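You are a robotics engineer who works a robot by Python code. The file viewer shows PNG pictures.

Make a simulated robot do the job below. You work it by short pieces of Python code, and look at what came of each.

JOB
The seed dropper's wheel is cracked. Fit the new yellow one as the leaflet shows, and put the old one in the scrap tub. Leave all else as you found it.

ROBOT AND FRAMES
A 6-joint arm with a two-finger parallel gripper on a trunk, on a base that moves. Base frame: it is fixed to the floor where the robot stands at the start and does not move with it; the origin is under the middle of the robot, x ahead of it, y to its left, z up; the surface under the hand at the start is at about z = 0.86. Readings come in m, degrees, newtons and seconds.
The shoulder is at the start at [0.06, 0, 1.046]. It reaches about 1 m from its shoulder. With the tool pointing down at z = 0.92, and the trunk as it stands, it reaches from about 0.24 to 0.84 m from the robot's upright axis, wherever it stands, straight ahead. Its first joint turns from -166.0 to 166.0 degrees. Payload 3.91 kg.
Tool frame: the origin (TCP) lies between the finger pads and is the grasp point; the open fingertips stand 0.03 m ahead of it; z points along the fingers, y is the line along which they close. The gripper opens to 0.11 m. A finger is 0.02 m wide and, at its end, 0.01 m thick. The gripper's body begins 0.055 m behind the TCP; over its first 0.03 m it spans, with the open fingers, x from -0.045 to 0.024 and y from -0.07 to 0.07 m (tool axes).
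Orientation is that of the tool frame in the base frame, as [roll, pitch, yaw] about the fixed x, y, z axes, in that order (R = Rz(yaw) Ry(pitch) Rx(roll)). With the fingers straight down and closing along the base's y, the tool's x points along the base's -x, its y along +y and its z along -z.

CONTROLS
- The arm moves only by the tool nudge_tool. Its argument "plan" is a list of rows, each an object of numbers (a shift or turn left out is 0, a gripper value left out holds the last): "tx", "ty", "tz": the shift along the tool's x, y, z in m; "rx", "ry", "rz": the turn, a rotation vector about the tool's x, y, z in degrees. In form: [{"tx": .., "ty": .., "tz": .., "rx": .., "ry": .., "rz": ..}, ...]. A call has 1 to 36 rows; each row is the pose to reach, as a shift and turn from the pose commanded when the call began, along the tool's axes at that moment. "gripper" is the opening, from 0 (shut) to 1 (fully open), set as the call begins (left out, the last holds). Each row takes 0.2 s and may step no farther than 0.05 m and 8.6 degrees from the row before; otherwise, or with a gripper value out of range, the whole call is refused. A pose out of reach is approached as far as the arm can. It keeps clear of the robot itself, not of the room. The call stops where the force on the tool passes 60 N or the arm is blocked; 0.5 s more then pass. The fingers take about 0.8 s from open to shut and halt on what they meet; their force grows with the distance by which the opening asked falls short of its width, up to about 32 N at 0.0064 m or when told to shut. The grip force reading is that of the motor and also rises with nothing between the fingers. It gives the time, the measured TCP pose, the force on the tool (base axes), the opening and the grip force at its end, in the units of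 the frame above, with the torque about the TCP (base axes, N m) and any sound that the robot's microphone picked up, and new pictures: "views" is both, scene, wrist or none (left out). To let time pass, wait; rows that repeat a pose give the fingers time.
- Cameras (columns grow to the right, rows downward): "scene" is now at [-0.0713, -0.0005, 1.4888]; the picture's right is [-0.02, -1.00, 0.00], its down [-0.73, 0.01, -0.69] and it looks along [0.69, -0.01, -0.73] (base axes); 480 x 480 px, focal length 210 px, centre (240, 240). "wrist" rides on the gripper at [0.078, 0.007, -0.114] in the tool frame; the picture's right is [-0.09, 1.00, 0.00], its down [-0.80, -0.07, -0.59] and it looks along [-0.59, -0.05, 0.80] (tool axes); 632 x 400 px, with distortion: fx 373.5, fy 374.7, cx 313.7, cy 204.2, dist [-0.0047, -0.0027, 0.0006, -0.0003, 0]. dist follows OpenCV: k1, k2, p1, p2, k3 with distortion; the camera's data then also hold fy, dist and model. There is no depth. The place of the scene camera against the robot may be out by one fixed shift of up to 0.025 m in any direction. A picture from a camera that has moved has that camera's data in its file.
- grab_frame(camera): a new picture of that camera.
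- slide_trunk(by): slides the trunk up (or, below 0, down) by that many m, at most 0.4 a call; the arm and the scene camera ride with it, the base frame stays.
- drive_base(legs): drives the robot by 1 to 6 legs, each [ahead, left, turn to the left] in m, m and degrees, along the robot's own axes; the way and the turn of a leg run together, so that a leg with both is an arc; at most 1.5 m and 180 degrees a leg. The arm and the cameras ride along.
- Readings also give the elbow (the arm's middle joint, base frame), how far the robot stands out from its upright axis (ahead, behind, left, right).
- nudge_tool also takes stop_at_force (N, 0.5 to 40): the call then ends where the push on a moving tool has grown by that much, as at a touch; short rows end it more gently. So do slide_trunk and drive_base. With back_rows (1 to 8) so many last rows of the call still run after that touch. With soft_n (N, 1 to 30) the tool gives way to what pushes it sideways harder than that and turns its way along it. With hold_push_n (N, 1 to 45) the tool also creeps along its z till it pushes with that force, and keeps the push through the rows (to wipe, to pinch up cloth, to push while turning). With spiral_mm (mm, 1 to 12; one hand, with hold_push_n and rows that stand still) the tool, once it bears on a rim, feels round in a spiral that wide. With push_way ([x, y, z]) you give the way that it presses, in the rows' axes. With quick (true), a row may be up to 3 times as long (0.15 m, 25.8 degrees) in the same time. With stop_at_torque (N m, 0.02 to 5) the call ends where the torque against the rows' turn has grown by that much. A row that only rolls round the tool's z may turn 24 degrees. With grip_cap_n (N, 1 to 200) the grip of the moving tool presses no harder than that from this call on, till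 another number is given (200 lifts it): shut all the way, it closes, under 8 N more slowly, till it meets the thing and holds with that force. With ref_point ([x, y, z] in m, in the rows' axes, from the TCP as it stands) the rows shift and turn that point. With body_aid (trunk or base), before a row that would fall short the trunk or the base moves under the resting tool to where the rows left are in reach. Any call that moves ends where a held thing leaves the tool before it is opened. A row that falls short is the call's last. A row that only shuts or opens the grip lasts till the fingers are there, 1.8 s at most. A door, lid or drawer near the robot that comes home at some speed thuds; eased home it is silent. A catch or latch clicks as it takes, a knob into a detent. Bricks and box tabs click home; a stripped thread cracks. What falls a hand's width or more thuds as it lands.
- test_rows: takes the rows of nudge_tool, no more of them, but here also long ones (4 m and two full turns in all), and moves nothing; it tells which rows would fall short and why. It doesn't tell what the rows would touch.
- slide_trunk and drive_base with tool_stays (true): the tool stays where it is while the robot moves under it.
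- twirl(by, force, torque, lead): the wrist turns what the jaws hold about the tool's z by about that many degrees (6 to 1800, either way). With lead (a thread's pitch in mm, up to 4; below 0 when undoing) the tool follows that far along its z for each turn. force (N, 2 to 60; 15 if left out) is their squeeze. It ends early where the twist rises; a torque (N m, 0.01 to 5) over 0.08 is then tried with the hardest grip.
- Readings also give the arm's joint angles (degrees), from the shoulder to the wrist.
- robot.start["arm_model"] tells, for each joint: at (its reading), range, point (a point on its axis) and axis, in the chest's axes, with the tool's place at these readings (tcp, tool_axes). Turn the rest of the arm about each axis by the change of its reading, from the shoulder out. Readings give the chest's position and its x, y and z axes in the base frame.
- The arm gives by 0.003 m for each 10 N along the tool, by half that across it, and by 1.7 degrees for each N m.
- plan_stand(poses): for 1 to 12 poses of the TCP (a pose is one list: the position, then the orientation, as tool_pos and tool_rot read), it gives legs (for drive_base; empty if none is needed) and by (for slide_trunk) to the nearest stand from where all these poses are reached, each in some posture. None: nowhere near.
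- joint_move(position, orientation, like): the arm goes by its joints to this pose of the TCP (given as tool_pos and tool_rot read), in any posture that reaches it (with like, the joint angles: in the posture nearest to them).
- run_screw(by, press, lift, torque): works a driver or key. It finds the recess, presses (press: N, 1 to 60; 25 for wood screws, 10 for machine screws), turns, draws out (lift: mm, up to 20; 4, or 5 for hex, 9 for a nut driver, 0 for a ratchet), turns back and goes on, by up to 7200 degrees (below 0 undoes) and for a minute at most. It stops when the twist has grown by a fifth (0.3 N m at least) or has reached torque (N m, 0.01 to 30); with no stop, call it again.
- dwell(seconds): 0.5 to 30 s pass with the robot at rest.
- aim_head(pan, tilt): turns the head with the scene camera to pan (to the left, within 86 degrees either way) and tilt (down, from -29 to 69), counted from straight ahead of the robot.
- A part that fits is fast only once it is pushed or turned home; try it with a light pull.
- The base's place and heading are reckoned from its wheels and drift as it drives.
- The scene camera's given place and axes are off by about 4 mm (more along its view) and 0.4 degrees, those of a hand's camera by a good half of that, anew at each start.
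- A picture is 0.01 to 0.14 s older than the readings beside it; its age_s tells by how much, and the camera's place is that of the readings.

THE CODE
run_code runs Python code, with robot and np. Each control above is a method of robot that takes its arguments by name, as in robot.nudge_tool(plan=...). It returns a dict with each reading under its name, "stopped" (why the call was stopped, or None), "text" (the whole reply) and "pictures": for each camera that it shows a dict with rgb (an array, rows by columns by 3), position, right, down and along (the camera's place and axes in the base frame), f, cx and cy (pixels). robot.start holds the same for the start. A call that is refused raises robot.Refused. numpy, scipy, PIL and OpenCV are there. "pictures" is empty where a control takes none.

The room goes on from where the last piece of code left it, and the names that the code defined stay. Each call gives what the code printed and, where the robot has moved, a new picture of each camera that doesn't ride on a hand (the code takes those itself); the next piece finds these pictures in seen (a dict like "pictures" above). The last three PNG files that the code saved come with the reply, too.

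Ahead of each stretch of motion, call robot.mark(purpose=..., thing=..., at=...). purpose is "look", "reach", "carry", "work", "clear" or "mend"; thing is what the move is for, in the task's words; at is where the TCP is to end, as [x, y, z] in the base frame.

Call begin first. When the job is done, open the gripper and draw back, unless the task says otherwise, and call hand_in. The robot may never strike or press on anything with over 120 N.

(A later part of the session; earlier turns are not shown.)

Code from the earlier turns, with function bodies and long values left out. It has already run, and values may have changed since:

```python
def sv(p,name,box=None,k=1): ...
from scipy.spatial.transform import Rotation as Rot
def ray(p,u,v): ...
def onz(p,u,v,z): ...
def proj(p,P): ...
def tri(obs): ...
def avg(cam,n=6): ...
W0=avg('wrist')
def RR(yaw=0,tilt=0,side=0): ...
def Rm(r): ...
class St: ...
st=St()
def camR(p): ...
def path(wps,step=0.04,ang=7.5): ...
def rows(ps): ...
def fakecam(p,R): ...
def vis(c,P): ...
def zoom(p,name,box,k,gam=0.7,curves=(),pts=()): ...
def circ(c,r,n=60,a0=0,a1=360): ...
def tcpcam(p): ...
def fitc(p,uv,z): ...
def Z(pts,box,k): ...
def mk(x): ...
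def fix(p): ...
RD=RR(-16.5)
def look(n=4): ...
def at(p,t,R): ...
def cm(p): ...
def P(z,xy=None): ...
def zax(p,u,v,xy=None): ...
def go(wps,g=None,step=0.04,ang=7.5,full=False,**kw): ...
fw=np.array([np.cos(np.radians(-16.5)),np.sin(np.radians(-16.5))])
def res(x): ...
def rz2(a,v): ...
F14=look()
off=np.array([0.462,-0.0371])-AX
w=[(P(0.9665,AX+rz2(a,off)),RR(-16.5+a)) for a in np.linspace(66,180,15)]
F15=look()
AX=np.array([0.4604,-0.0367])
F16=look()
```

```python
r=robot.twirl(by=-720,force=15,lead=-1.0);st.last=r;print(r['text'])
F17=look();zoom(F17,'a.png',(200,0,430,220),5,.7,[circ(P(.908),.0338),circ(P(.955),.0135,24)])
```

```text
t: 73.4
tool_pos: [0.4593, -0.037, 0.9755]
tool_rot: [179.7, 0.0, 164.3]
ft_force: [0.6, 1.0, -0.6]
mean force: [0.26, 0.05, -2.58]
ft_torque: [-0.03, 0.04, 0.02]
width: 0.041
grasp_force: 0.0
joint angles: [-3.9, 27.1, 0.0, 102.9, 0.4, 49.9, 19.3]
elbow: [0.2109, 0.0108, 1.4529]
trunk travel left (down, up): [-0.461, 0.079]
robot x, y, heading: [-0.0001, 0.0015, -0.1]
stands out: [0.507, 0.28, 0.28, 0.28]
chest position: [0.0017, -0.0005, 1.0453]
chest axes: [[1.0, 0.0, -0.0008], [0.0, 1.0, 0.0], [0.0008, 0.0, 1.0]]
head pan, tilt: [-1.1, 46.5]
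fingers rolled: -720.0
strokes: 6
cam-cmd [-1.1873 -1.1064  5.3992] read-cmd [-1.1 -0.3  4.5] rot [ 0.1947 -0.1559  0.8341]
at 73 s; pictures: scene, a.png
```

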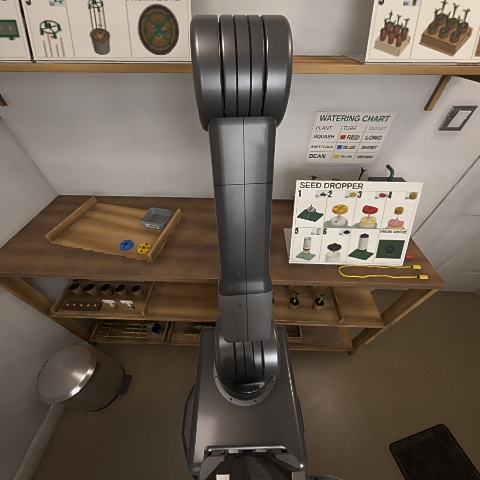

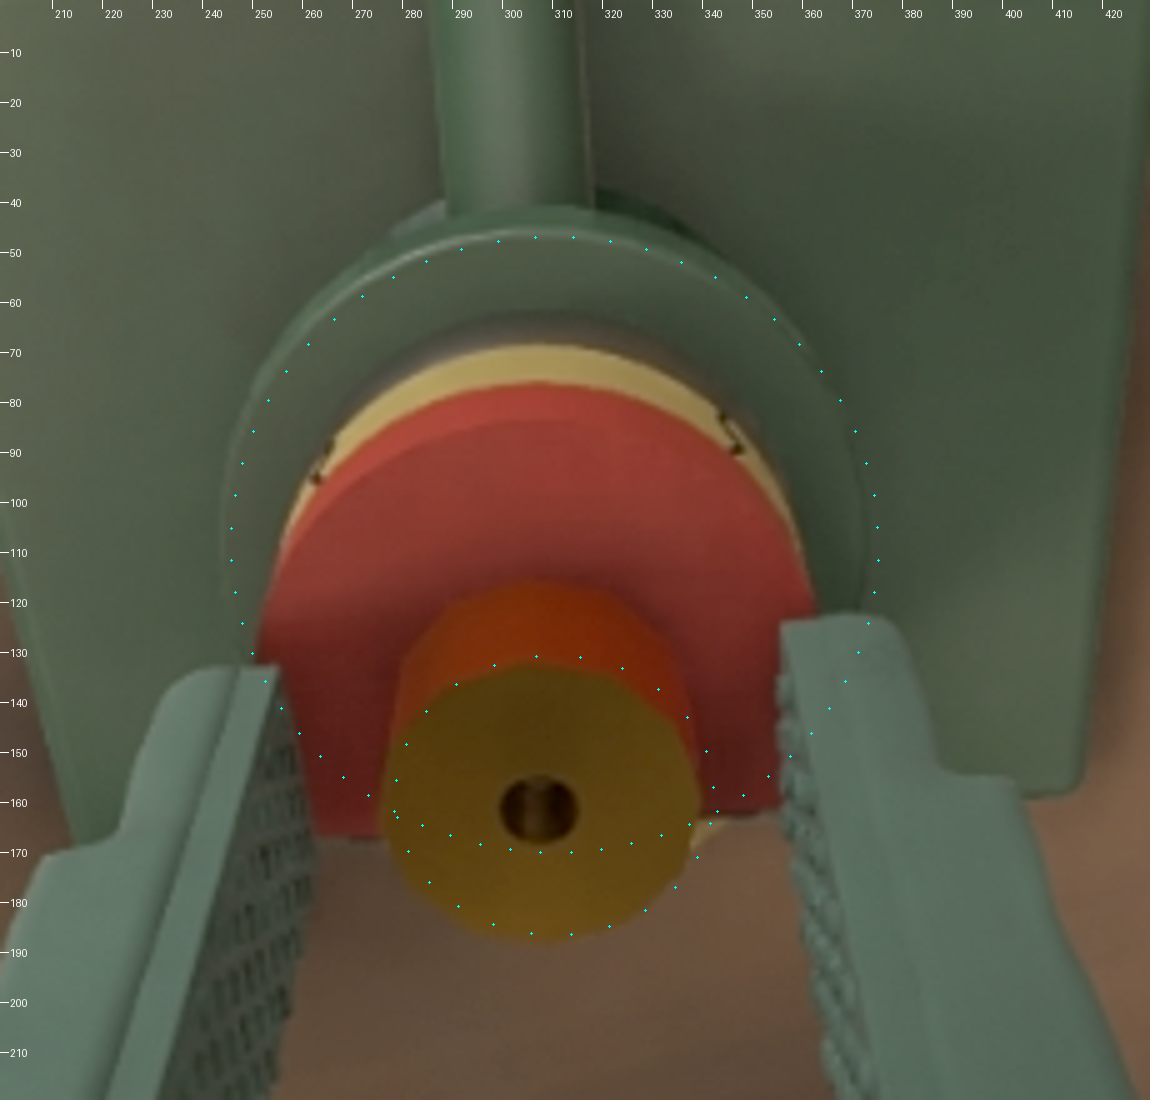

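```python
r=robot.twirl(by=-1080,force=15,lead=-1.0);st.last=r;print(r['text'])
F18=look();zoom(F18,'a.png',(200,0,430,220),5,.7,[circ(P(.908),.0338),circ(P(.955),.0135,24)])
```

```text
t: 100.8
tool_pos: [0.4594, -0.0372, 0.9837]
tool_rot: [179.7, 0.8, -25.4]
ft_force: [-0.5, 1.5, -0.7]
ft_torque: [0.02, 0.02, -0.01]
width: 0.0263
grasp_force: 15.5
joint angles: [-3.9, 26.6, 0.0, 102.2, 0.3, 51.9, -150.9]
elbow: [0.2085, 0.0104, 1.4534]
trunk travel left (down, up): [-0.461, 0.079]
robot x, y, heading: [-0.0001, 0.0015, -0.1]
stands out: [0.554, 0.28, 0.28, 0.28]
chest position: [0.0017, -0.0003, 1.0452]
chest axes: [[1.0, 0.0001, -0.0008], [-0.0001, 1.0, -0.0001], [0.0008, 0.0001, 1.0]]
head pan, tilt: [-1.1, 46.5]
fingers rolled: -710.0
strokes: 5
stopped: it has come off its thread and is still held
cam-cmd [-3.8175  0.3591 11.6418] read-cmd [-1.  -0.5 12.7] rot [  1.225   -0.3199 171.0698]
at 101 s; pictures: scene, a.png
```

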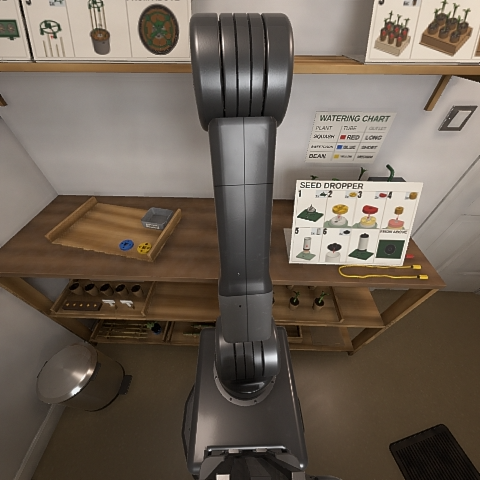

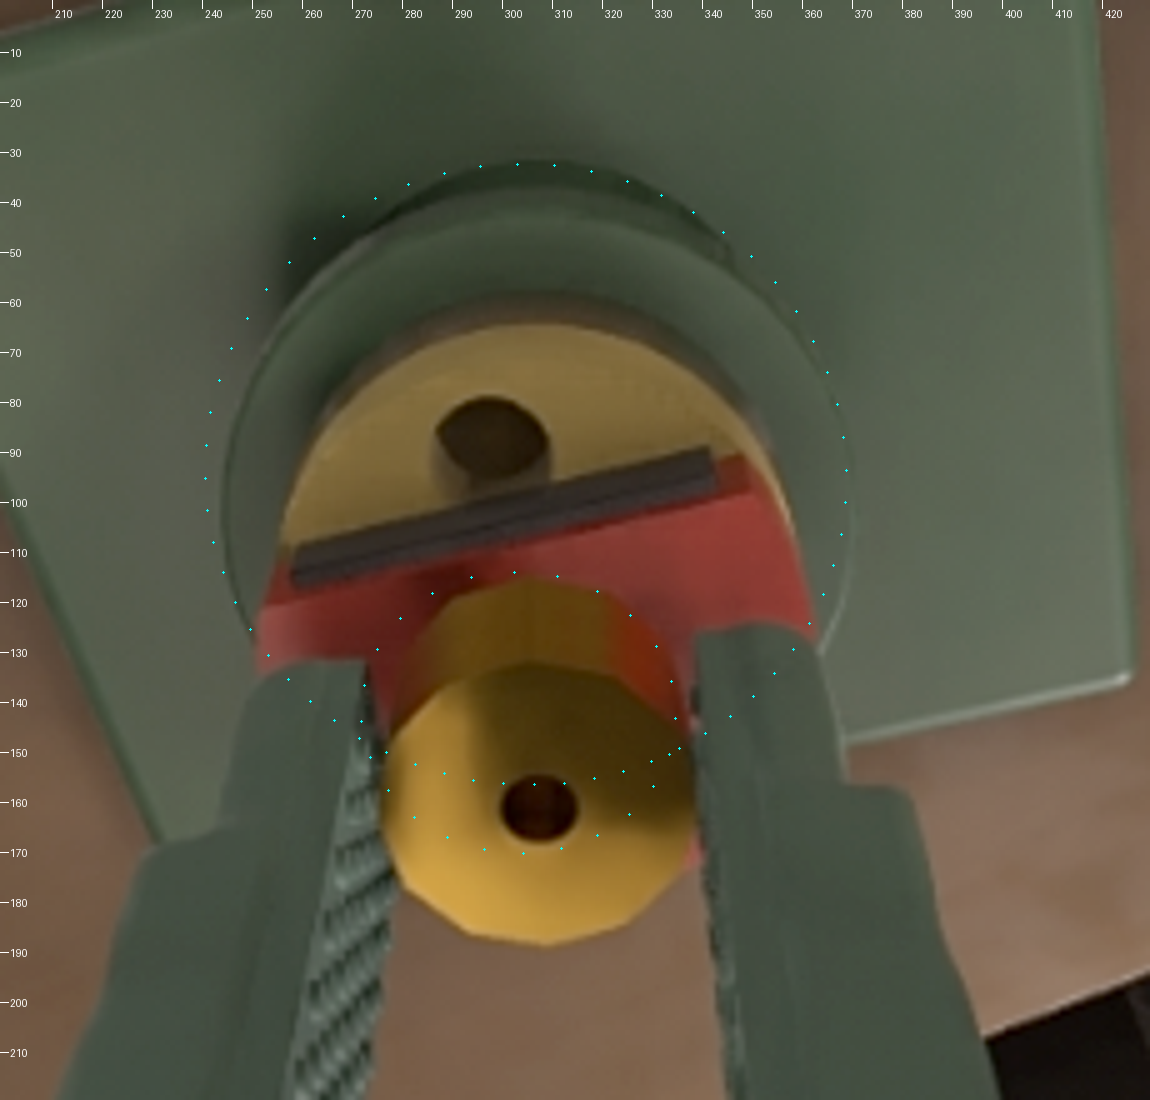

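```python
def avgR(*Rs): return Rot.from_matrix(Rs).mean().as_matrix()
st.R=avgR(Rm(r),F18['R']);st.p=np.array([0.4592,-0.0367,0.9825])
NU=np.array([0.45,0.195])
robot.mark(purpose='carry',thing='brass nut',at=list(P(0.894,NU)))
r=go([(st.p+[0,0,0.022],None,0.008),((0.456,0.09,0.985),RR(118)),(P(0.925,NU),RR(78)),(P(0.905,NU),RR(73.5),0.01)],ang=8.3)
r=go([(P(0.886,NU),None)],step=0.002,stop_at_force=3)
F19=look();sv(F19,'a.png',None,2)
```

```text
t: 104.7 | tool_pos: [0.449, 0.1948, 0.9059] | tool_rot: [-179.9, 0.0, -106.2] | ft_force: [0.3, 0.4, -0.7] | ft_torque: [-0.02, 0.03, 0.02] | width: 0.0262 | grasp_force: 30.8 | cmd [0.45  0.195 0.905]
t: 106.8 | tool_pos: [0.4484, 0.1943, 0.8939] | tool_rot: [-179.9, 0.0, -106.2] | ft_force: [-0.3, -0.5, -1.3] | ft_torque: [-0.04, 0.01, 0.03] | width: 0.0262 | grasp_force: 31.1 | stopped in row 8: the force on the tool changed by as much as was asked; the commanded pose now lies on the row's line, as far along as the tool got | cmd [0.45   0.195  0.8931]
cam-cmd [0.5043 0.7239 0.389 ] read-cmd [-1.6 -0.7  0.8] rot [-0.0419 -0.2653  0.2283]
at 107 s; pictures: scene, a.png
```

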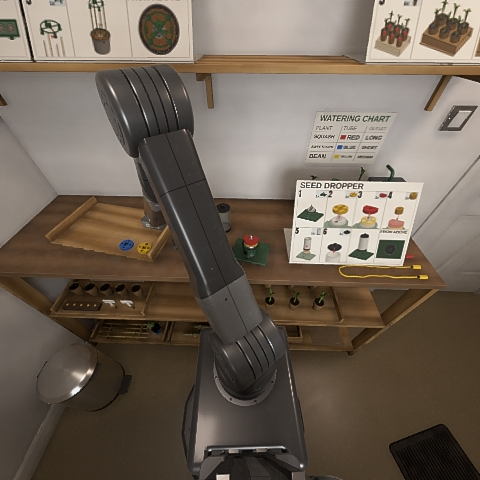

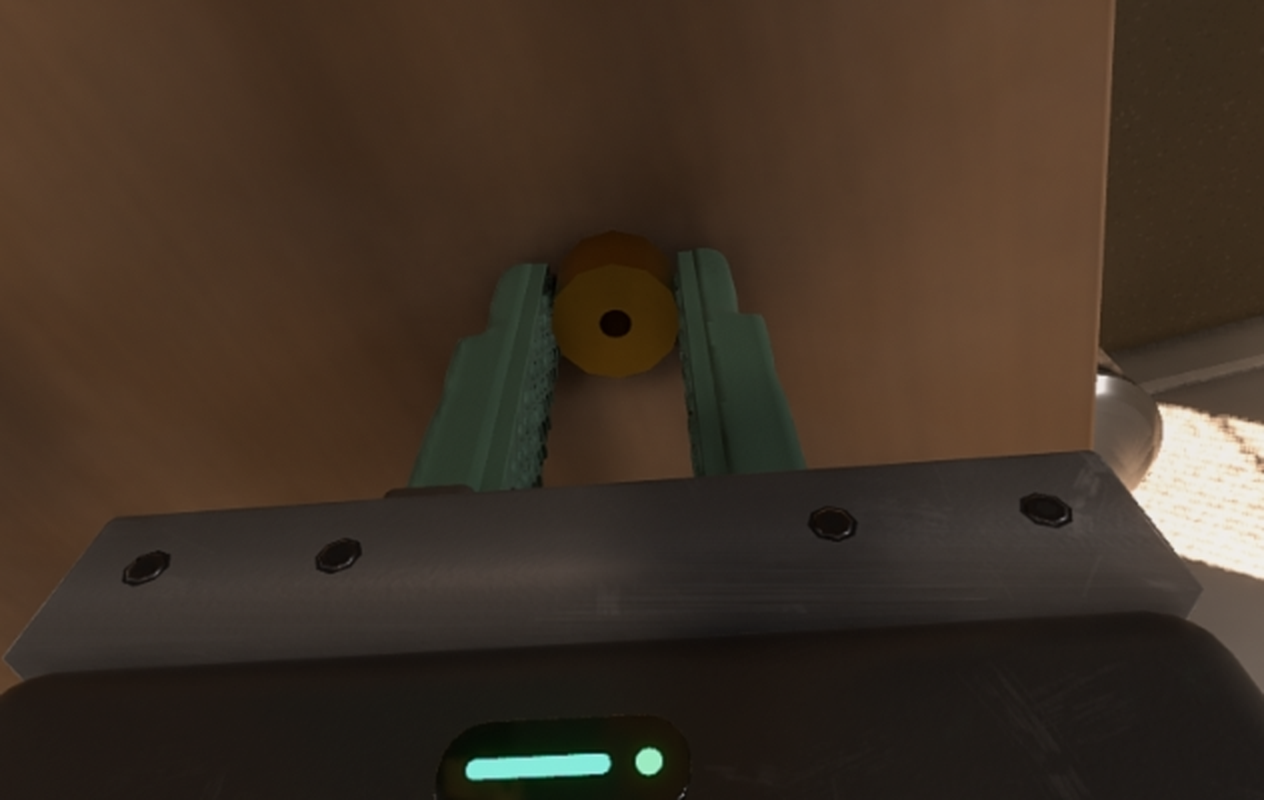

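```python
ZN=0.8928;RN=st.R.copy()
robot.mark(purpose='clear',thing='brass nut',at=list(P(0.925,NU)))
r=go([(P(ZN,NU),None),(P(ZN,NU),None),(P(ZN,NU),None),(P(0.925,NU),None,0.02)],g=0.07)
F20=look()
robot.mark(purpose='reach',thing='red plate',at=list(P(0.96)))
r=go([((0.455,0.09,0.995),RR(30)),(P(0.995),RD)],ang=8.3)
F21=look();sv(F20,'b.png',None,1);zoom(cm(F21),'a.png',(220,10,400,180),6,.7,[circ(P(.908),.0338),circ(P(.938),.0258)])
```

```text
t: 108.9 | tool_pos: [0.4497, 0.1942, 0.9268] | tool_rot: [-180.0, -0.1, -106.2] | ft_force: [-0.8, -0.7, -0.6] | ft_torque: [0.0, 0.01, -0.02] | width: 0.0701 | grasp_force: 0.1 | cmd [0.45  0.195 0.925]
cam-cmd [-1.0002 -0.4336  0.4977] read-cmd [-0.3 -0.8  1.8] rot [-0.1938 -0.1048  0.2965]
t: 111.7 | tool_pos: [0.4591, -0.0361, 0.996] | tool_rot: [179.7, -0.2, 163.6] | ft_force: [-0.8, 0.6, 0.7] | ft_torque: [0.01, -0.01, 0.02] | width: 0.0701 | grasp_force: 0.0 | cmd [ 0.4604 -0.0367  0.995 ]
cam-cmd [-0.8861  0.6295  0.8765] read-cmd [-1.3  0.6  1. ] rot [0.0663 0.0727 0.1305]
at 112 s; pictures: scene, b.png, a.png
```

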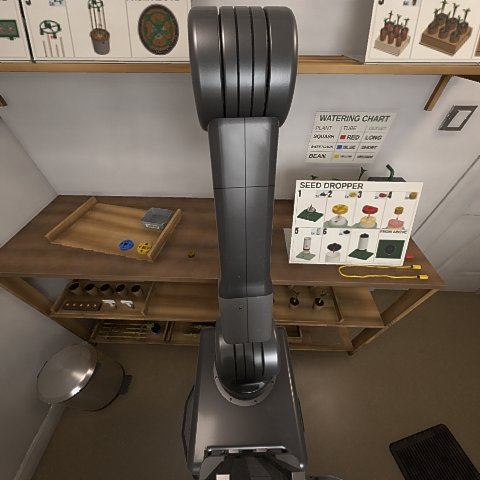

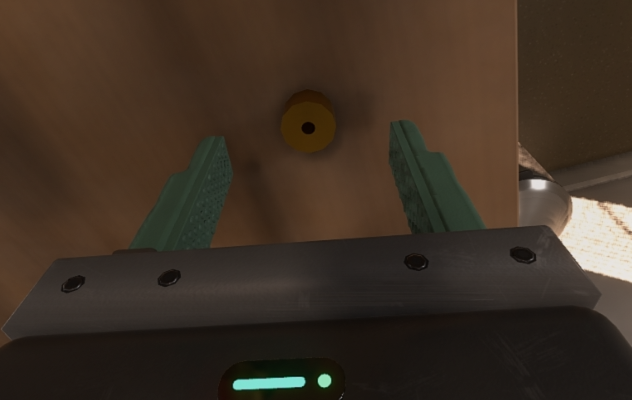

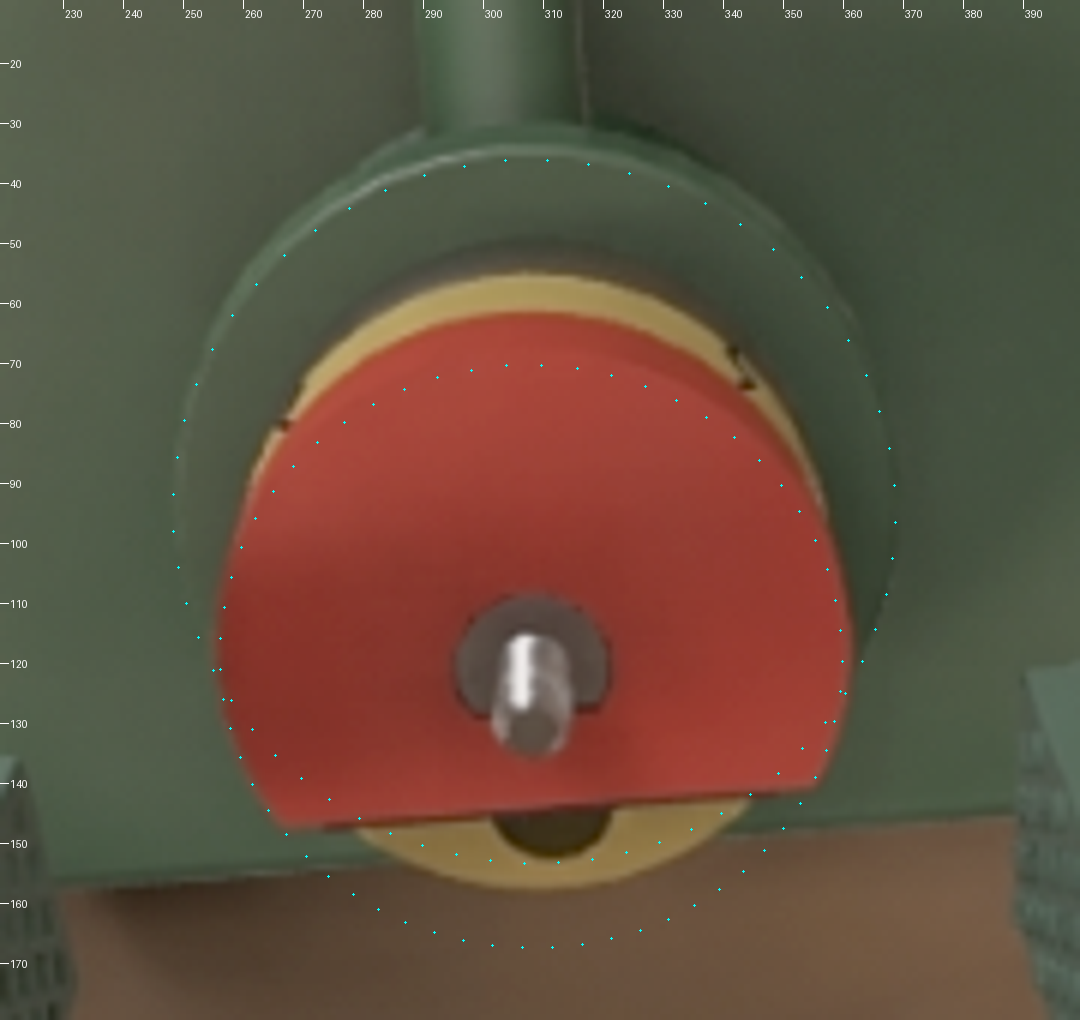

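```python
AX=AX-0.0007*fw
r=go([(P(0.972),RD,0.012),(P(0.960),RD,0.005)],g=0.066)
F22=look()
r=go([(P(0.960),RD)],g=0)
F23=look();zoom(cm(F22),'a.png',(220,20,400,190),6,.7,[circ(P(.908),.0338),circ(P(.938),.0262)]);zoom(cm(F23),'b.png',(220,20,400,190),6,.7)
```

```text
t: 113.6 | tool_pos: [0.4592, -0.036, 0.9611] | tool_rot: [179.8, -0.2, 163.7] | ft_force: [0.0, 0.3, -0.4] | ft_torque: [-0.01, 0.0, 0.0] | width: 0.0658 | grasp_force: 0.1 | cmd [ 0.4597 -0.0365  0.96  ]
cam-cmd [-1.4323  0.9116  1.329 ] read-cmd [-0.5288  0.5012  1.1   ] rot [0.0244 0.0466 0.1826]
t: 114.8 | tool_pos: [0.4591, -0.0361, 0.9616] | tool_rot: [179.8, 0.3, 163.7] | ft_force: [-0.3, -0.1, 1.4] | mean force: [0.14, -0.23, 0.79] | ft_torque: [0.02, -0.04, 0.01] | width: 0.0498 | grasp_force: 31.5 | cmd [ 0.4597 -0.0365  0.96  ]
cam-cmd [-0.1976 -0.3903  1.501 ] read-cmd [-0.6288  0.4012  1.6   ] rot [ 0.011  -0.4726  0.2   ]
at 115 s; pictures: scene, a.png, b.png
```

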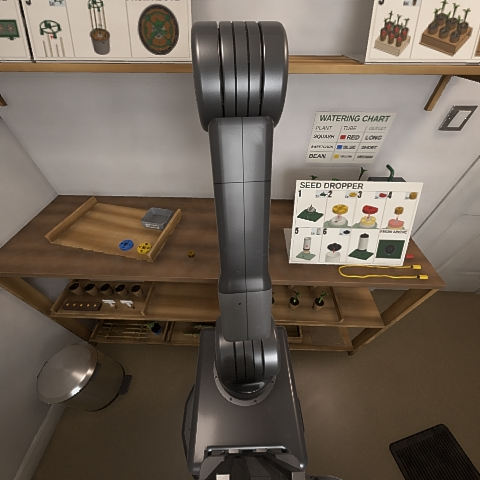

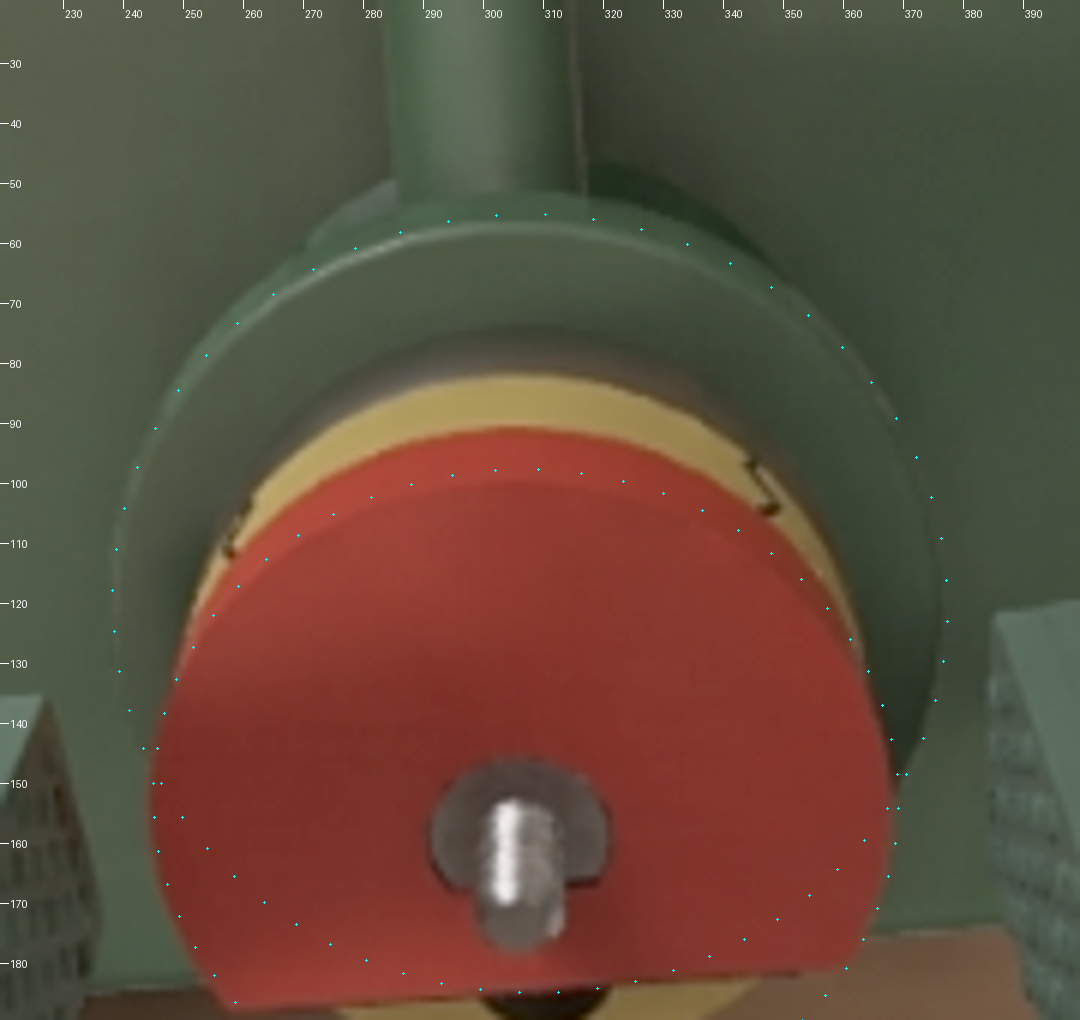

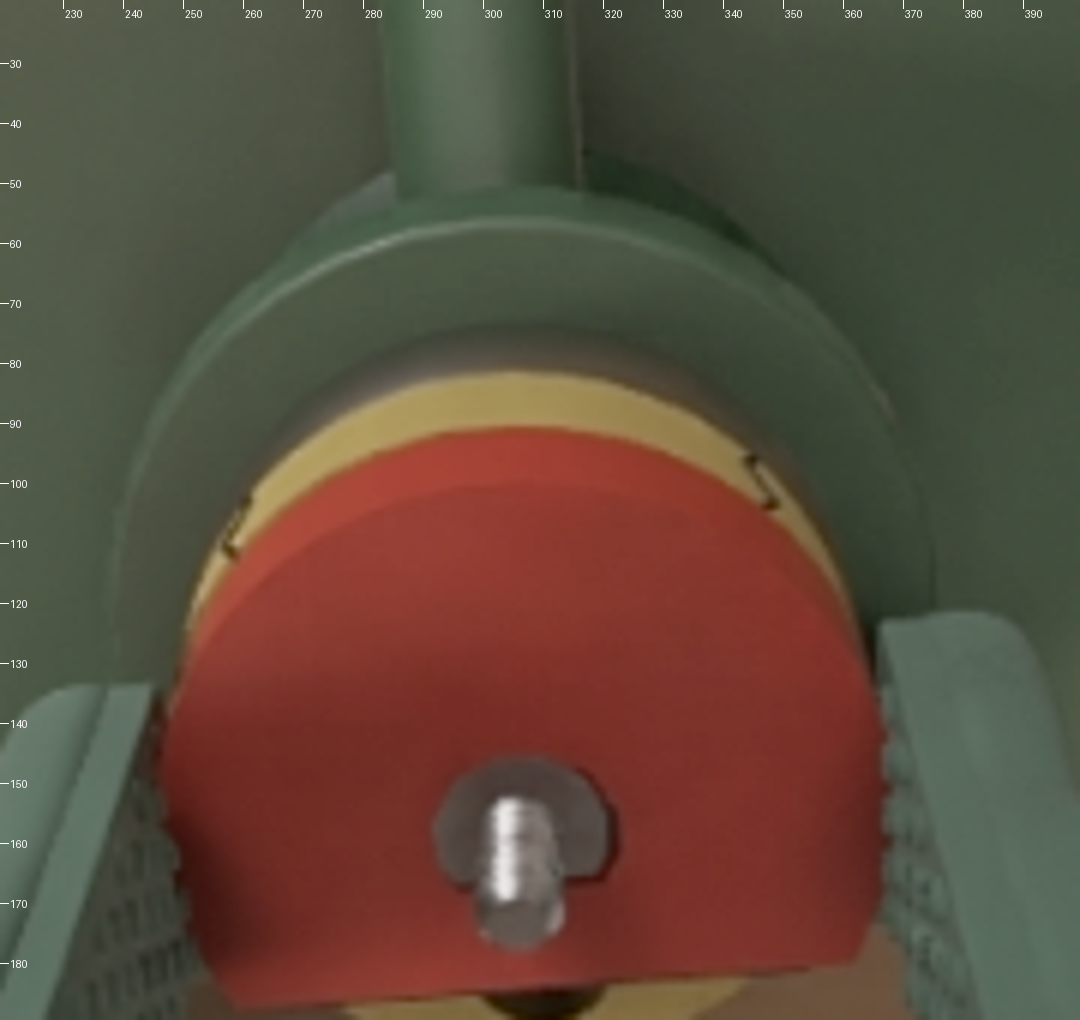

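```python
RE=np.array([0.46,0.105])
robot.mark(purpose='carry',thing='red plate',at=list(P(0.89,RE)))
r=go([(P(0.992),RD)],step=0.005,stop_at_force=9)
F24=look();zoom(cm(F24),'a.png',(220,20,400,190),6,.7,[circ(P(.908),.0338)])
```

```text
t: 116.6 | tool_pos: [0.4596, -0.037, 0.9924] | tool_rot: [179.8, 0.2, 163.7] | ft_force: [0.5, 1.2, 0.1] | ft_torque: [-0.04, 0.0, 0.01] | width: 0.0498 | grasp_force: 32.0 | cmd [ 0.4597 -0.0365  0.992 ]
cam-cmd [-0.1244 -1.1085  1.1379] read-cmd [-0.1288 -0.4988  0.4   ] rot [-0.0273 -0.2476  0.2391]
at 117 s; pictures: scene, a.png
```

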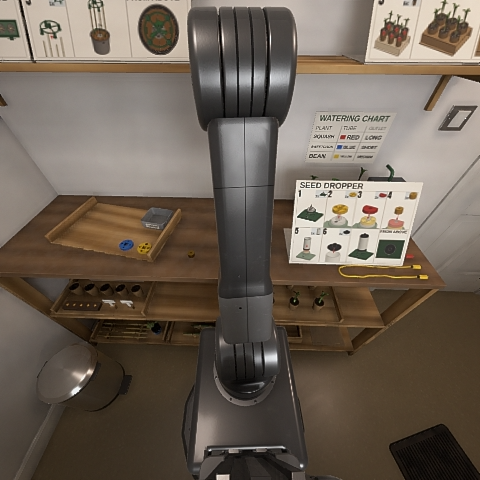

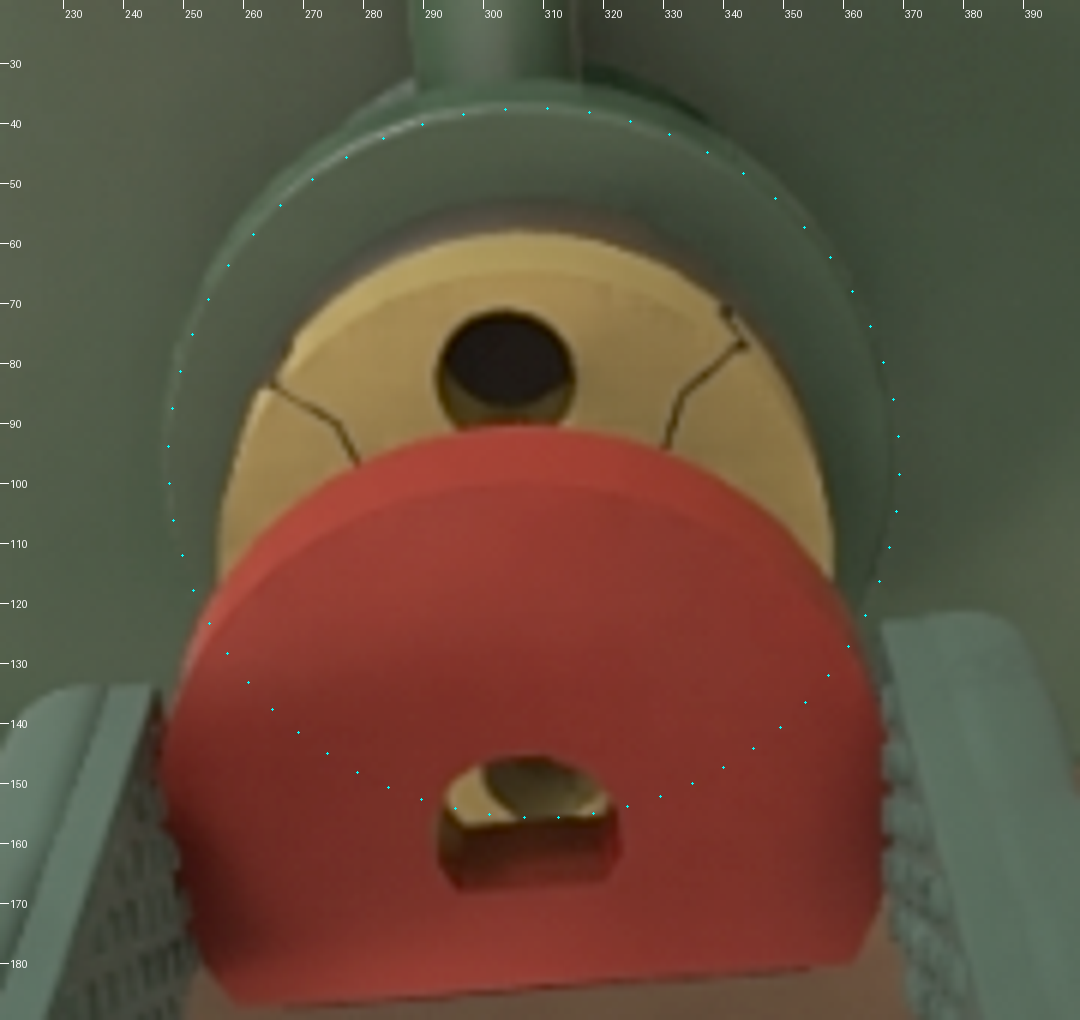

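```python
r=go([((0.46,0.03,0.995),RD),((0.46,0.095,0.945),RD),(P(0.90,RE),RD,0.016)],step=0.035)
r=go([(P(0.884,RE),RD)],step=0.002,stop_at_force=3)
F25=look();zoom(cm(F25),'a.png',(220,20,400,190),6,.7)
```

```text
t: 118.8 | tool_pos: [0.459, 0.1064, 0.9016] | tool_rot: [180.0, 0.2, 163.7] | ft_force: [0.4, 0.8, 0.5] | ft_torque: [0.0, 0.02, -0.01] | width: 0.0498 | grasp_force: 32.2 | cmd [0.46  0.105 0.9  ]
t: 120.7 | tool_pos: [0.4593, 0.105, 0.8908] | tool_rot: [-179.9, 0.2, 163.7] | ft_force: [0.0, -0.2, -0.1] | ft_torque: [-0.03, -0.03, -0.01] | width: 0.0498 | grasp_force: 32.5 | stopped in row 7: the force on the tool changed by as much as was asked; the commanded pose now lies on the row's line, as far along as the tool got | cmd [0.46  0.105 0.89 ]
cam-cmd [-2.4026 -0.1613  1.1979] read-cmd [-0.7  0.   0.8] rot [-0.1485 -0.1822  0.0767]
at 121 s; pictures: scene, a.png
```

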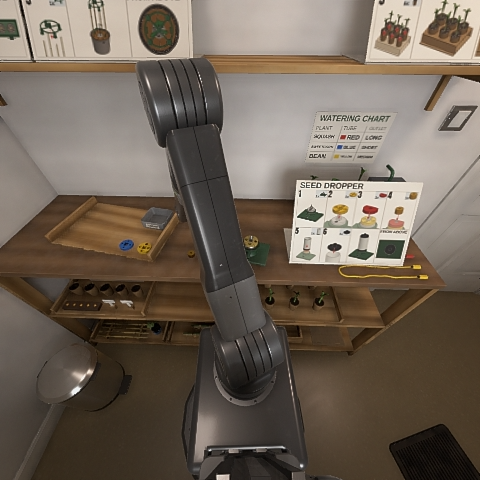

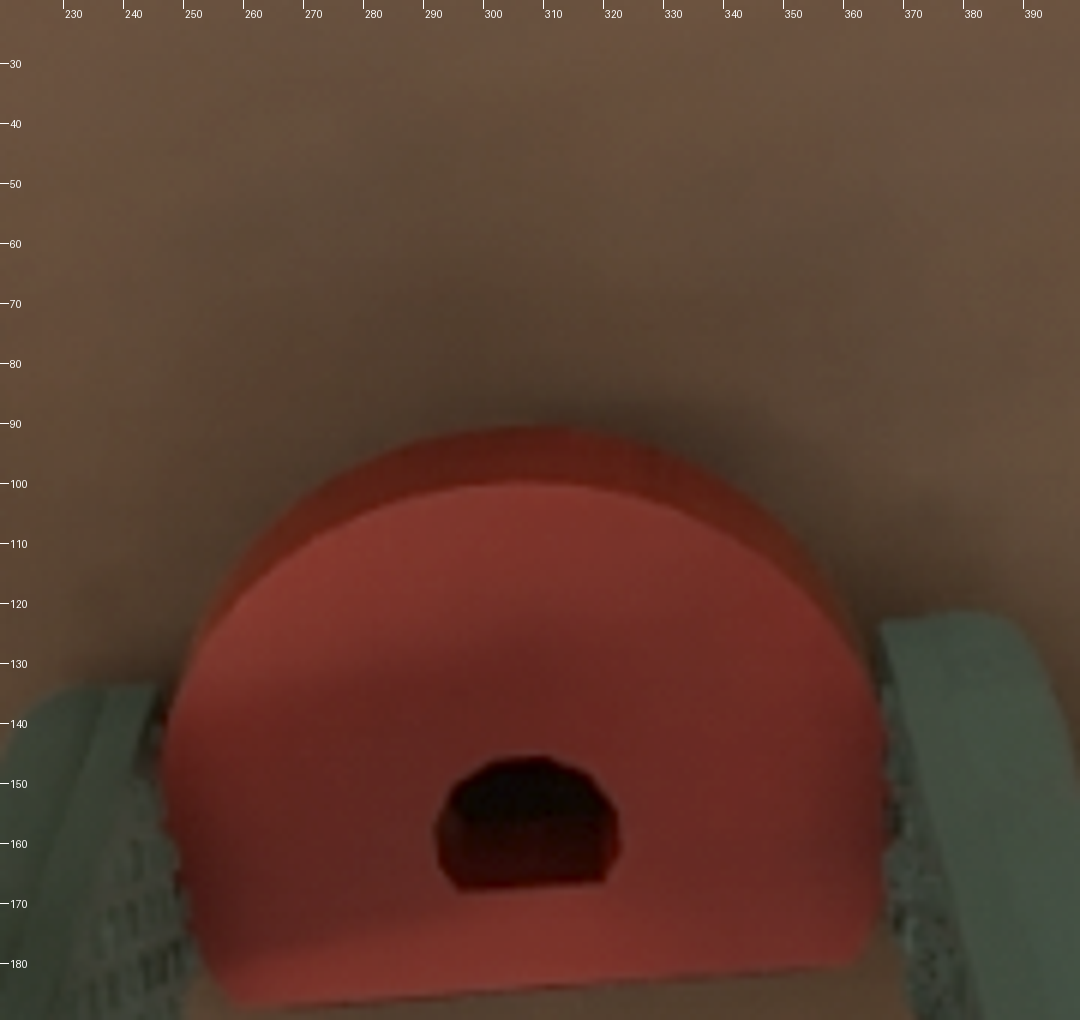

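```python
ZR=0.89
robot.mark(purpose='clear',thing='red plate',at=list(P(0.925,RE)))
r=go([(P(ZR,RE),None),(P(0.925,RE),None,0.02)],g=0.066)
F26=look()
robot.mark(purpose='reach',thing='old cracked wheel',at=list(P(0.95)))
r=go([((0.46,0.05,0.992),RD),(P(0.992),RD)],step=0.035)
F27=look();zoom(cm(F27),'a.png',(220,20,400,190),6,.7,[circ(P(.908),.0338),circ(P(.928),.026)])
F0=fix(W0)
zoom(F0,'b.png',(305,35,445,250),5,.7)
wy=Z([(350,255),(270,290),(228,380),(245,460),(330,494),(420,460),(470,360),(440,280)],(330,30),5)
for z in (.868,.874,.88): print(z,fitc(F0,wy,z))
hs=np.array([onz(F0,u,v,.874) for u,v in Z([(368,296),(424,391),(322,455),(265,367)],(330,30),5)]);print(hs,hs.mean(0),np.degrees(np.arctan2(*(hs[2]-hs[0])[1::-1])),np.degrees(np.arctan2(*(hs[1]-hs[3])[1::-1]))-90)
```

```text
t: 122.2 | tool_pos: [0.4599, 0.1043, 0.926] | tool_rot: [-179.9, 0.2, 163.7] | ft_force: [0.3, 0.0, -0.3] | ft_torque: [0.01, 0.01, 0.03] | width: 0.066 | grasp_force: 0.1 | cmd [0.46  0.105 0.925]
cam-cmd [ 1.1031 -0.3357  2.17  ] read-cmd [-0.1 -0.7  1. ] rot [-0.1886 -0.2923  0.2465]
t: 123.9 | tool_pos: [0.4571, -0.0354, 0.993] | tool_rot: [179.9, 0.1, 163.7] | ft_force: [0.5, 0.8, -0.7] | ft_torque: [0.02, -0.01, -0.01] | width: 0.066 | grasp_force: 0.0 | cmd [ 0.4597 -0.0365  0.992 ]
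cam-cmd [-2.008  -0.0023  0.4846] read-cmd [-2.6288  1.1012  1.    ] rot [-0.038  -0.213   0.1878]
0.868 (array([0.4838, 0.3848]), np.float64(0.027), np.float64(0.00055))
0.874 (array([0.4812, 0.3836]), np.float64(0.0266), np.float64(0.00054))
0.88 (array([0.4787, 0.3824]), np.float64(0.0262), np.float64(0.00053))
[[0.4635 0.3872 0.874 ]
 [0.4855 0.4003 0.874 ]
 [0.4984 0.3789 0.874 ]
 [0.4771 0.3661 0.874 ]] [0.4811 0.3831 0.874 ] -13.403310261895317 -13.849260336176513
at 124 s; pictures: scene, a.png, b.png
```

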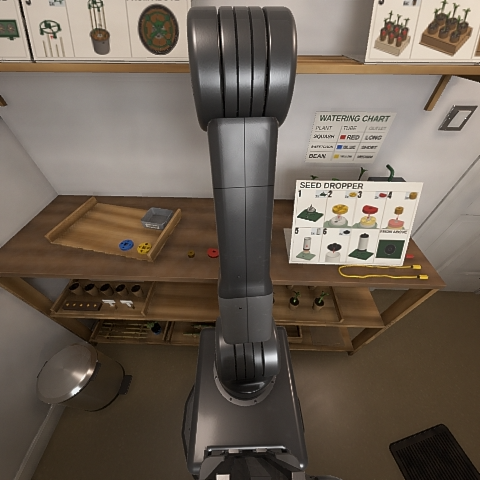

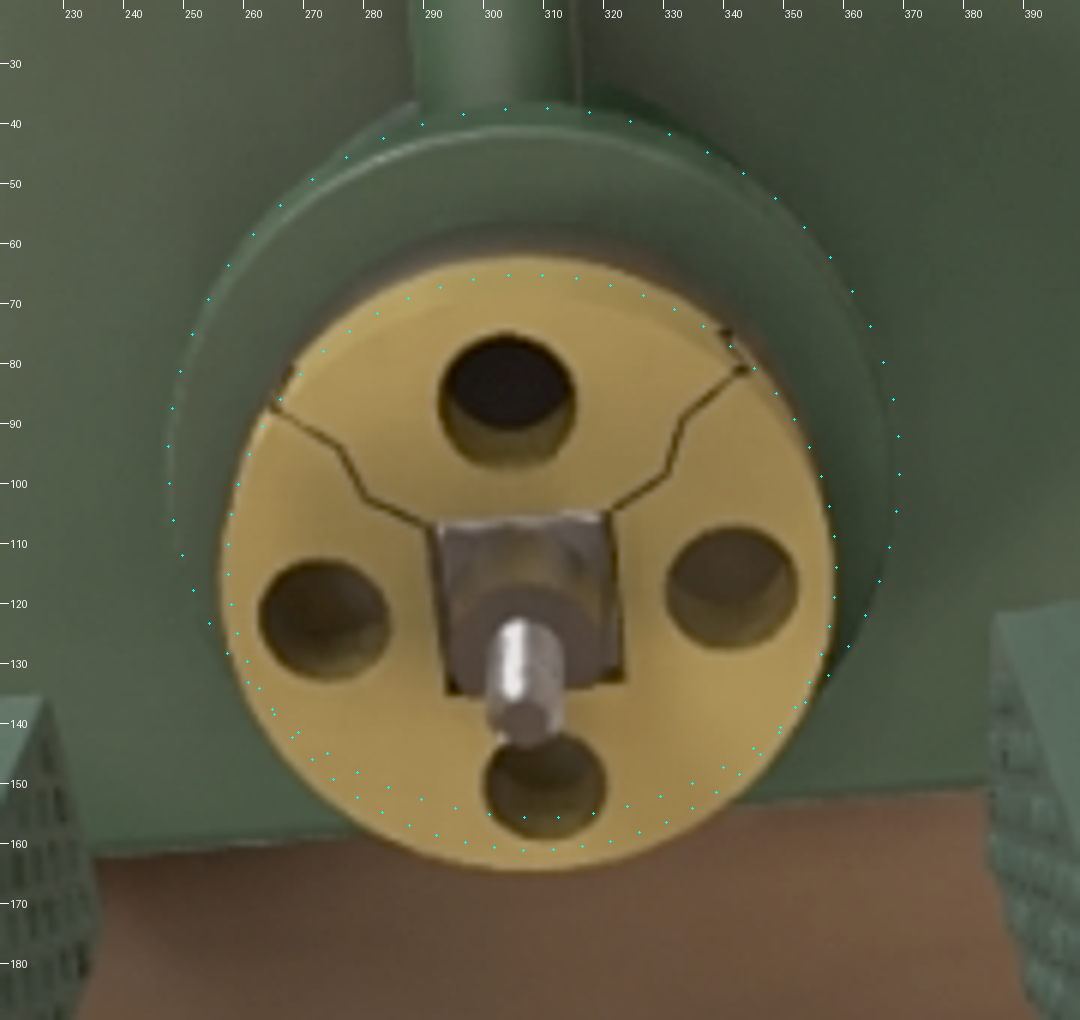

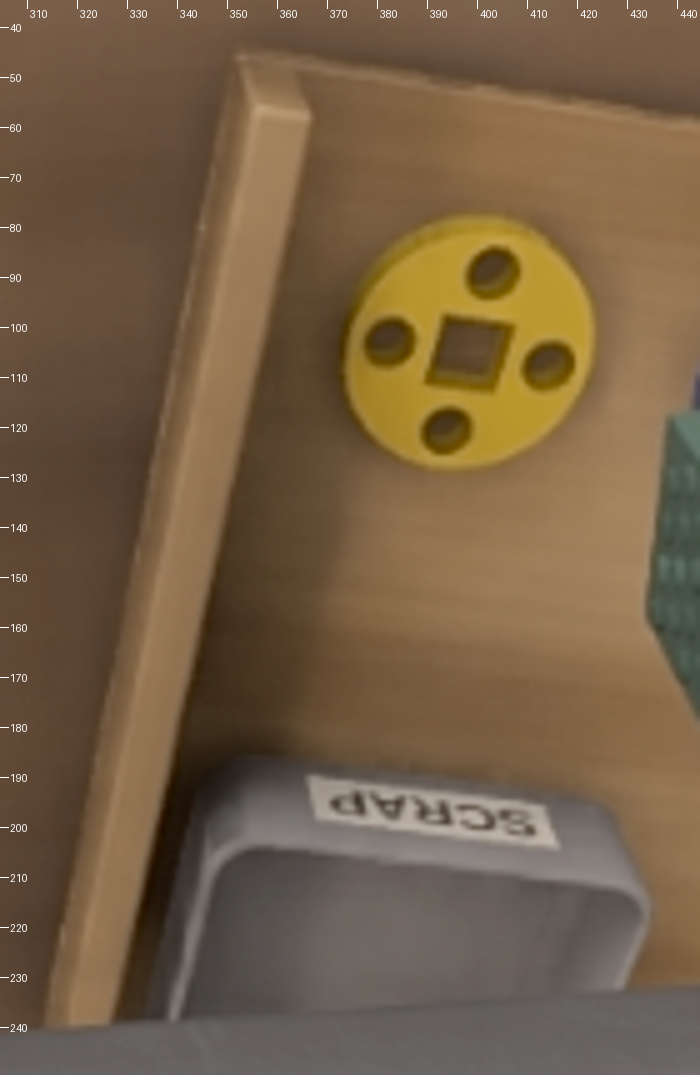

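```python
b=onz(F0,352,45.5,.859);t=zax(F0,355.7,55.7,b[:2]);print('wall',b,t)
for zt in (t[2],.90,.91):
    i0,i1=onz(F0,366.5,57.5,zt),onz(F0,326.5,239,zt);d=(i1-i0)[:2];d/=np.linalg.norm(d);q=np.array([.4812,.3833])-i0[:2];print(zt,i0,i1,np.degrees(np.arctan2(d[1],d[0])),'gap to centre',d[0]*q[1]-d[1]*q[0])
print('blue',onz(F0,471.5,116,.874))
print('tub',[onz(F0,u,v,.864) for u,v in[(347,185),(427,195)]],[onz(F0,u,v,.90) for u,v in[(346,203),(436,213)]])
Sx=avg('scene');zoom(Sx,'a.png',(125,195,195,265),14,.8)
def wheelpose(c,uv,z):
    h=np.array([onz(c,u,v,z) for u,v in uv]);a1=np.degrees(np.arctan2(*(h[2]-h[0])[1::-1]));a2=np.degrees(np.arctan2(*(h[1]-h[3])[1::-1]))-90
    print('ctr',h.mean(0),'ang',round(a1,2),round(a2,2),'pcd',np.linalg.norm(h[2]-h[0]).round(4),np.linalg.norm(h[1]-h[3]).round(4));return h.mean(0)[:2],(a1+a2)/2
c27,a27=wheelpose(cm(F27),Z([(507,401),(732,588),(545,785),(324,620)],(220,20),6),.928)
print([onz(cm(F27),u,v,.928) for u,v in Z([(426,523),(613,510),(626,681),(446,695)],(220,20),6)])
```

```text
wall [0.4197 0.3364 0.859 ] [0.4196 0.3369 0.8967]
0.8966884174987331 [0.4221 0.3469 0.8967] [0.6452 0.2935 0.8967] -13.452605331473046 gap to centre 0.04915684806963676
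0.9 [0.4212 0.3465 0.9   ] [0.6422 0.2937 0.9   ] -13.452605331473059 gap to centre 0.0497280447633824
0.91 [0.4183 0.3454 0.91  ] [0.6332 0.294  0.91  ] -13.452605331473046 gap to centre 0.051452889889623765
blue [0.5006 0.4633 0.874 ]
tub [array([0.5856, 0.3247, 0.864 ]), array([0.6104, 0.4272, 0.864 ])] [array([0.587 , 0.3209, 0.9   ]), array([0.6119, 0.4296, 0.9   ])]
ctr [ 0.4611 -0.0375  0.928 ] ang -17.0 -16.98 pcd 0.0353 0.0353
[array([ 0.4512, -0.0427,  0.928 ]), array([ 0.456 , -0.0277,  0.928 ]), array([ 0.471 , -0.0322,  0.928 ]), array([ 0.4664, -0.0475,  0.928 ])]
at 124 s; pictures: a.png
```

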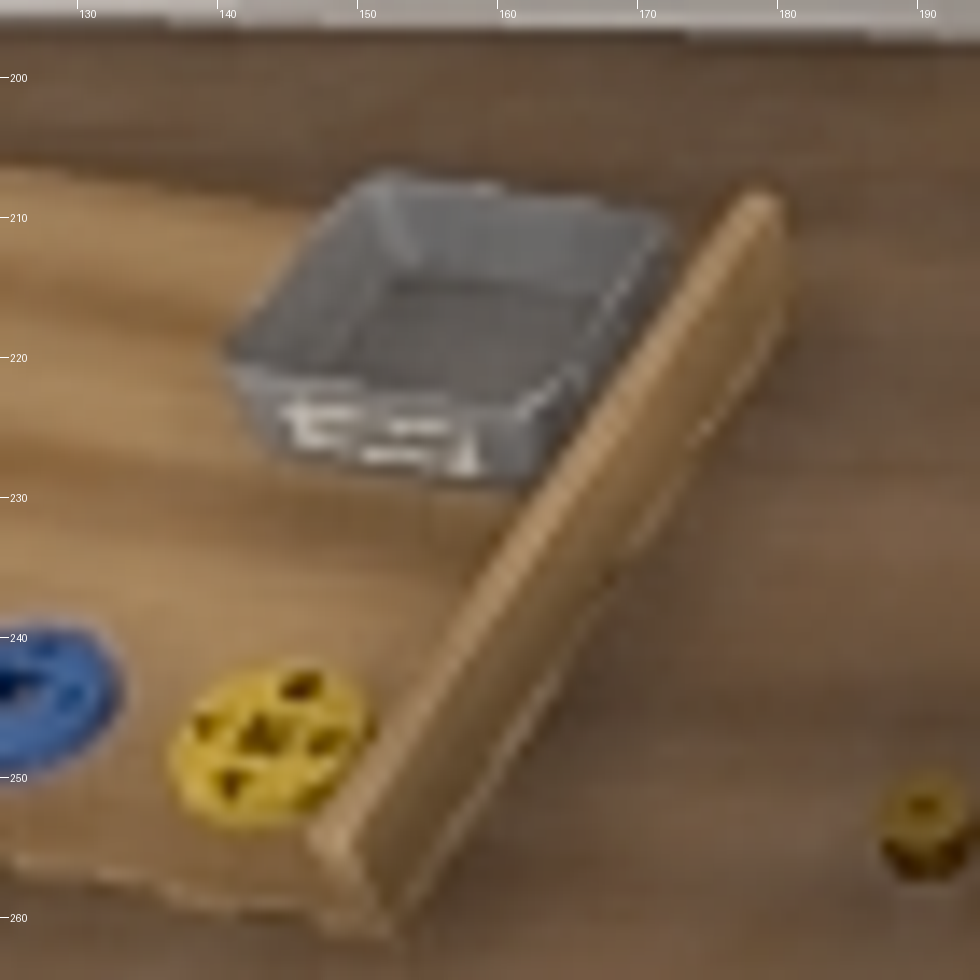

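```python
tc=np.array([onz(Sx,u,v,.90) for u,v in[(140,220.3),(161.8,224.3),(172.3,210.3),(151.3,206.5)]]);print(tc,onz(Sx,143.4,247,.874))
AX=np.array([0.4608,-0.0373]);RD=RR(-16.9)
r=go([(P(0.964),RD,0.014),(P(0.950),RD,0.005)])
F28=look()
r=go([(P(0.950),RD)],g=0)
F29=look()
robot.mark(purpose='carry',thing='old cracked wheel',at=[0.654,0.362,0.90])
r=go([(P(0.992),RD)],step=0.005,stop_at_force=9)
F30=look()
for p,n in((F28,'a'),(F29,'b'),(F30,'c')): zoom(cm(p),n+'.png',(220,30,400,220),5,.7,[circ(P(.908),.0338)])
```

```text
[[0.6098 0.4096 0.9   ]
 [0.5828 0.3112 0.9   ]
 [0.675  0.2863 0.9   ]
 [0.7044 0.3875 0.9   ]] [0.4808 0.3657 0.874 ]
t: 125.5 | tool_pos: [0.4604, -0.0358, 0.949] | tool_rot: [-179.9, 0.1, 163.1] | ft_force: [0.6, 0.7, 0.4] | ft_torque: [0.01, -0.01, 0.02] | width: 0.066 | grasp_force: 0.1 | cmd [ 0.4608 -0.0373  0.95  ]
cam-cmd [ 0.2736  0.0978 -2.078 ] read-cmd [-0.4  1.5 -1. ] rot [-0.0994  0.0248  0.054 ]
t: 126.5 | tool_pos: [0.4604, -0.0384, 0.9503] | tool_rot: [-179.8, 0.0, 163.1] | ft_force: [-0.2, 0.1, 1.5] | mean force: [0.28, -0.5, 1.05] | ft_torque: [0.02, 0.01, -0.01] | width: 0.0506 | grasp_force: 31.6 | cmd [ 0.4608 -0.0373  0.95  ]
cam-cmd [-0.0835  0.4985 -0.5377] read-cmd [-0.4 -1.1  0.3] rot [-0.2599  0.0575  0.0676]
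t: 128.8 | tool_pos: [0.4616, -0.0375, 0.9916] | tool_rot: [-179.8, 0.0, 163.1] | ft_force: [0.2, -0.6, -0.3] | ft_torque: [0.05, 0.03, 0.0] | width: 0.0506 | grasp_force: 31.5 | cmd [ 0.4608 -0.0373  0.992 ]
cam-cmd [-0.5536 -0.3262 -0.9115] read-cmd [ 0.8 -0.2 -0.4] rot [-0.2529  0.0327  0.0332]
at 129 s; pictures: scene, a.png, b.png, c.png
```

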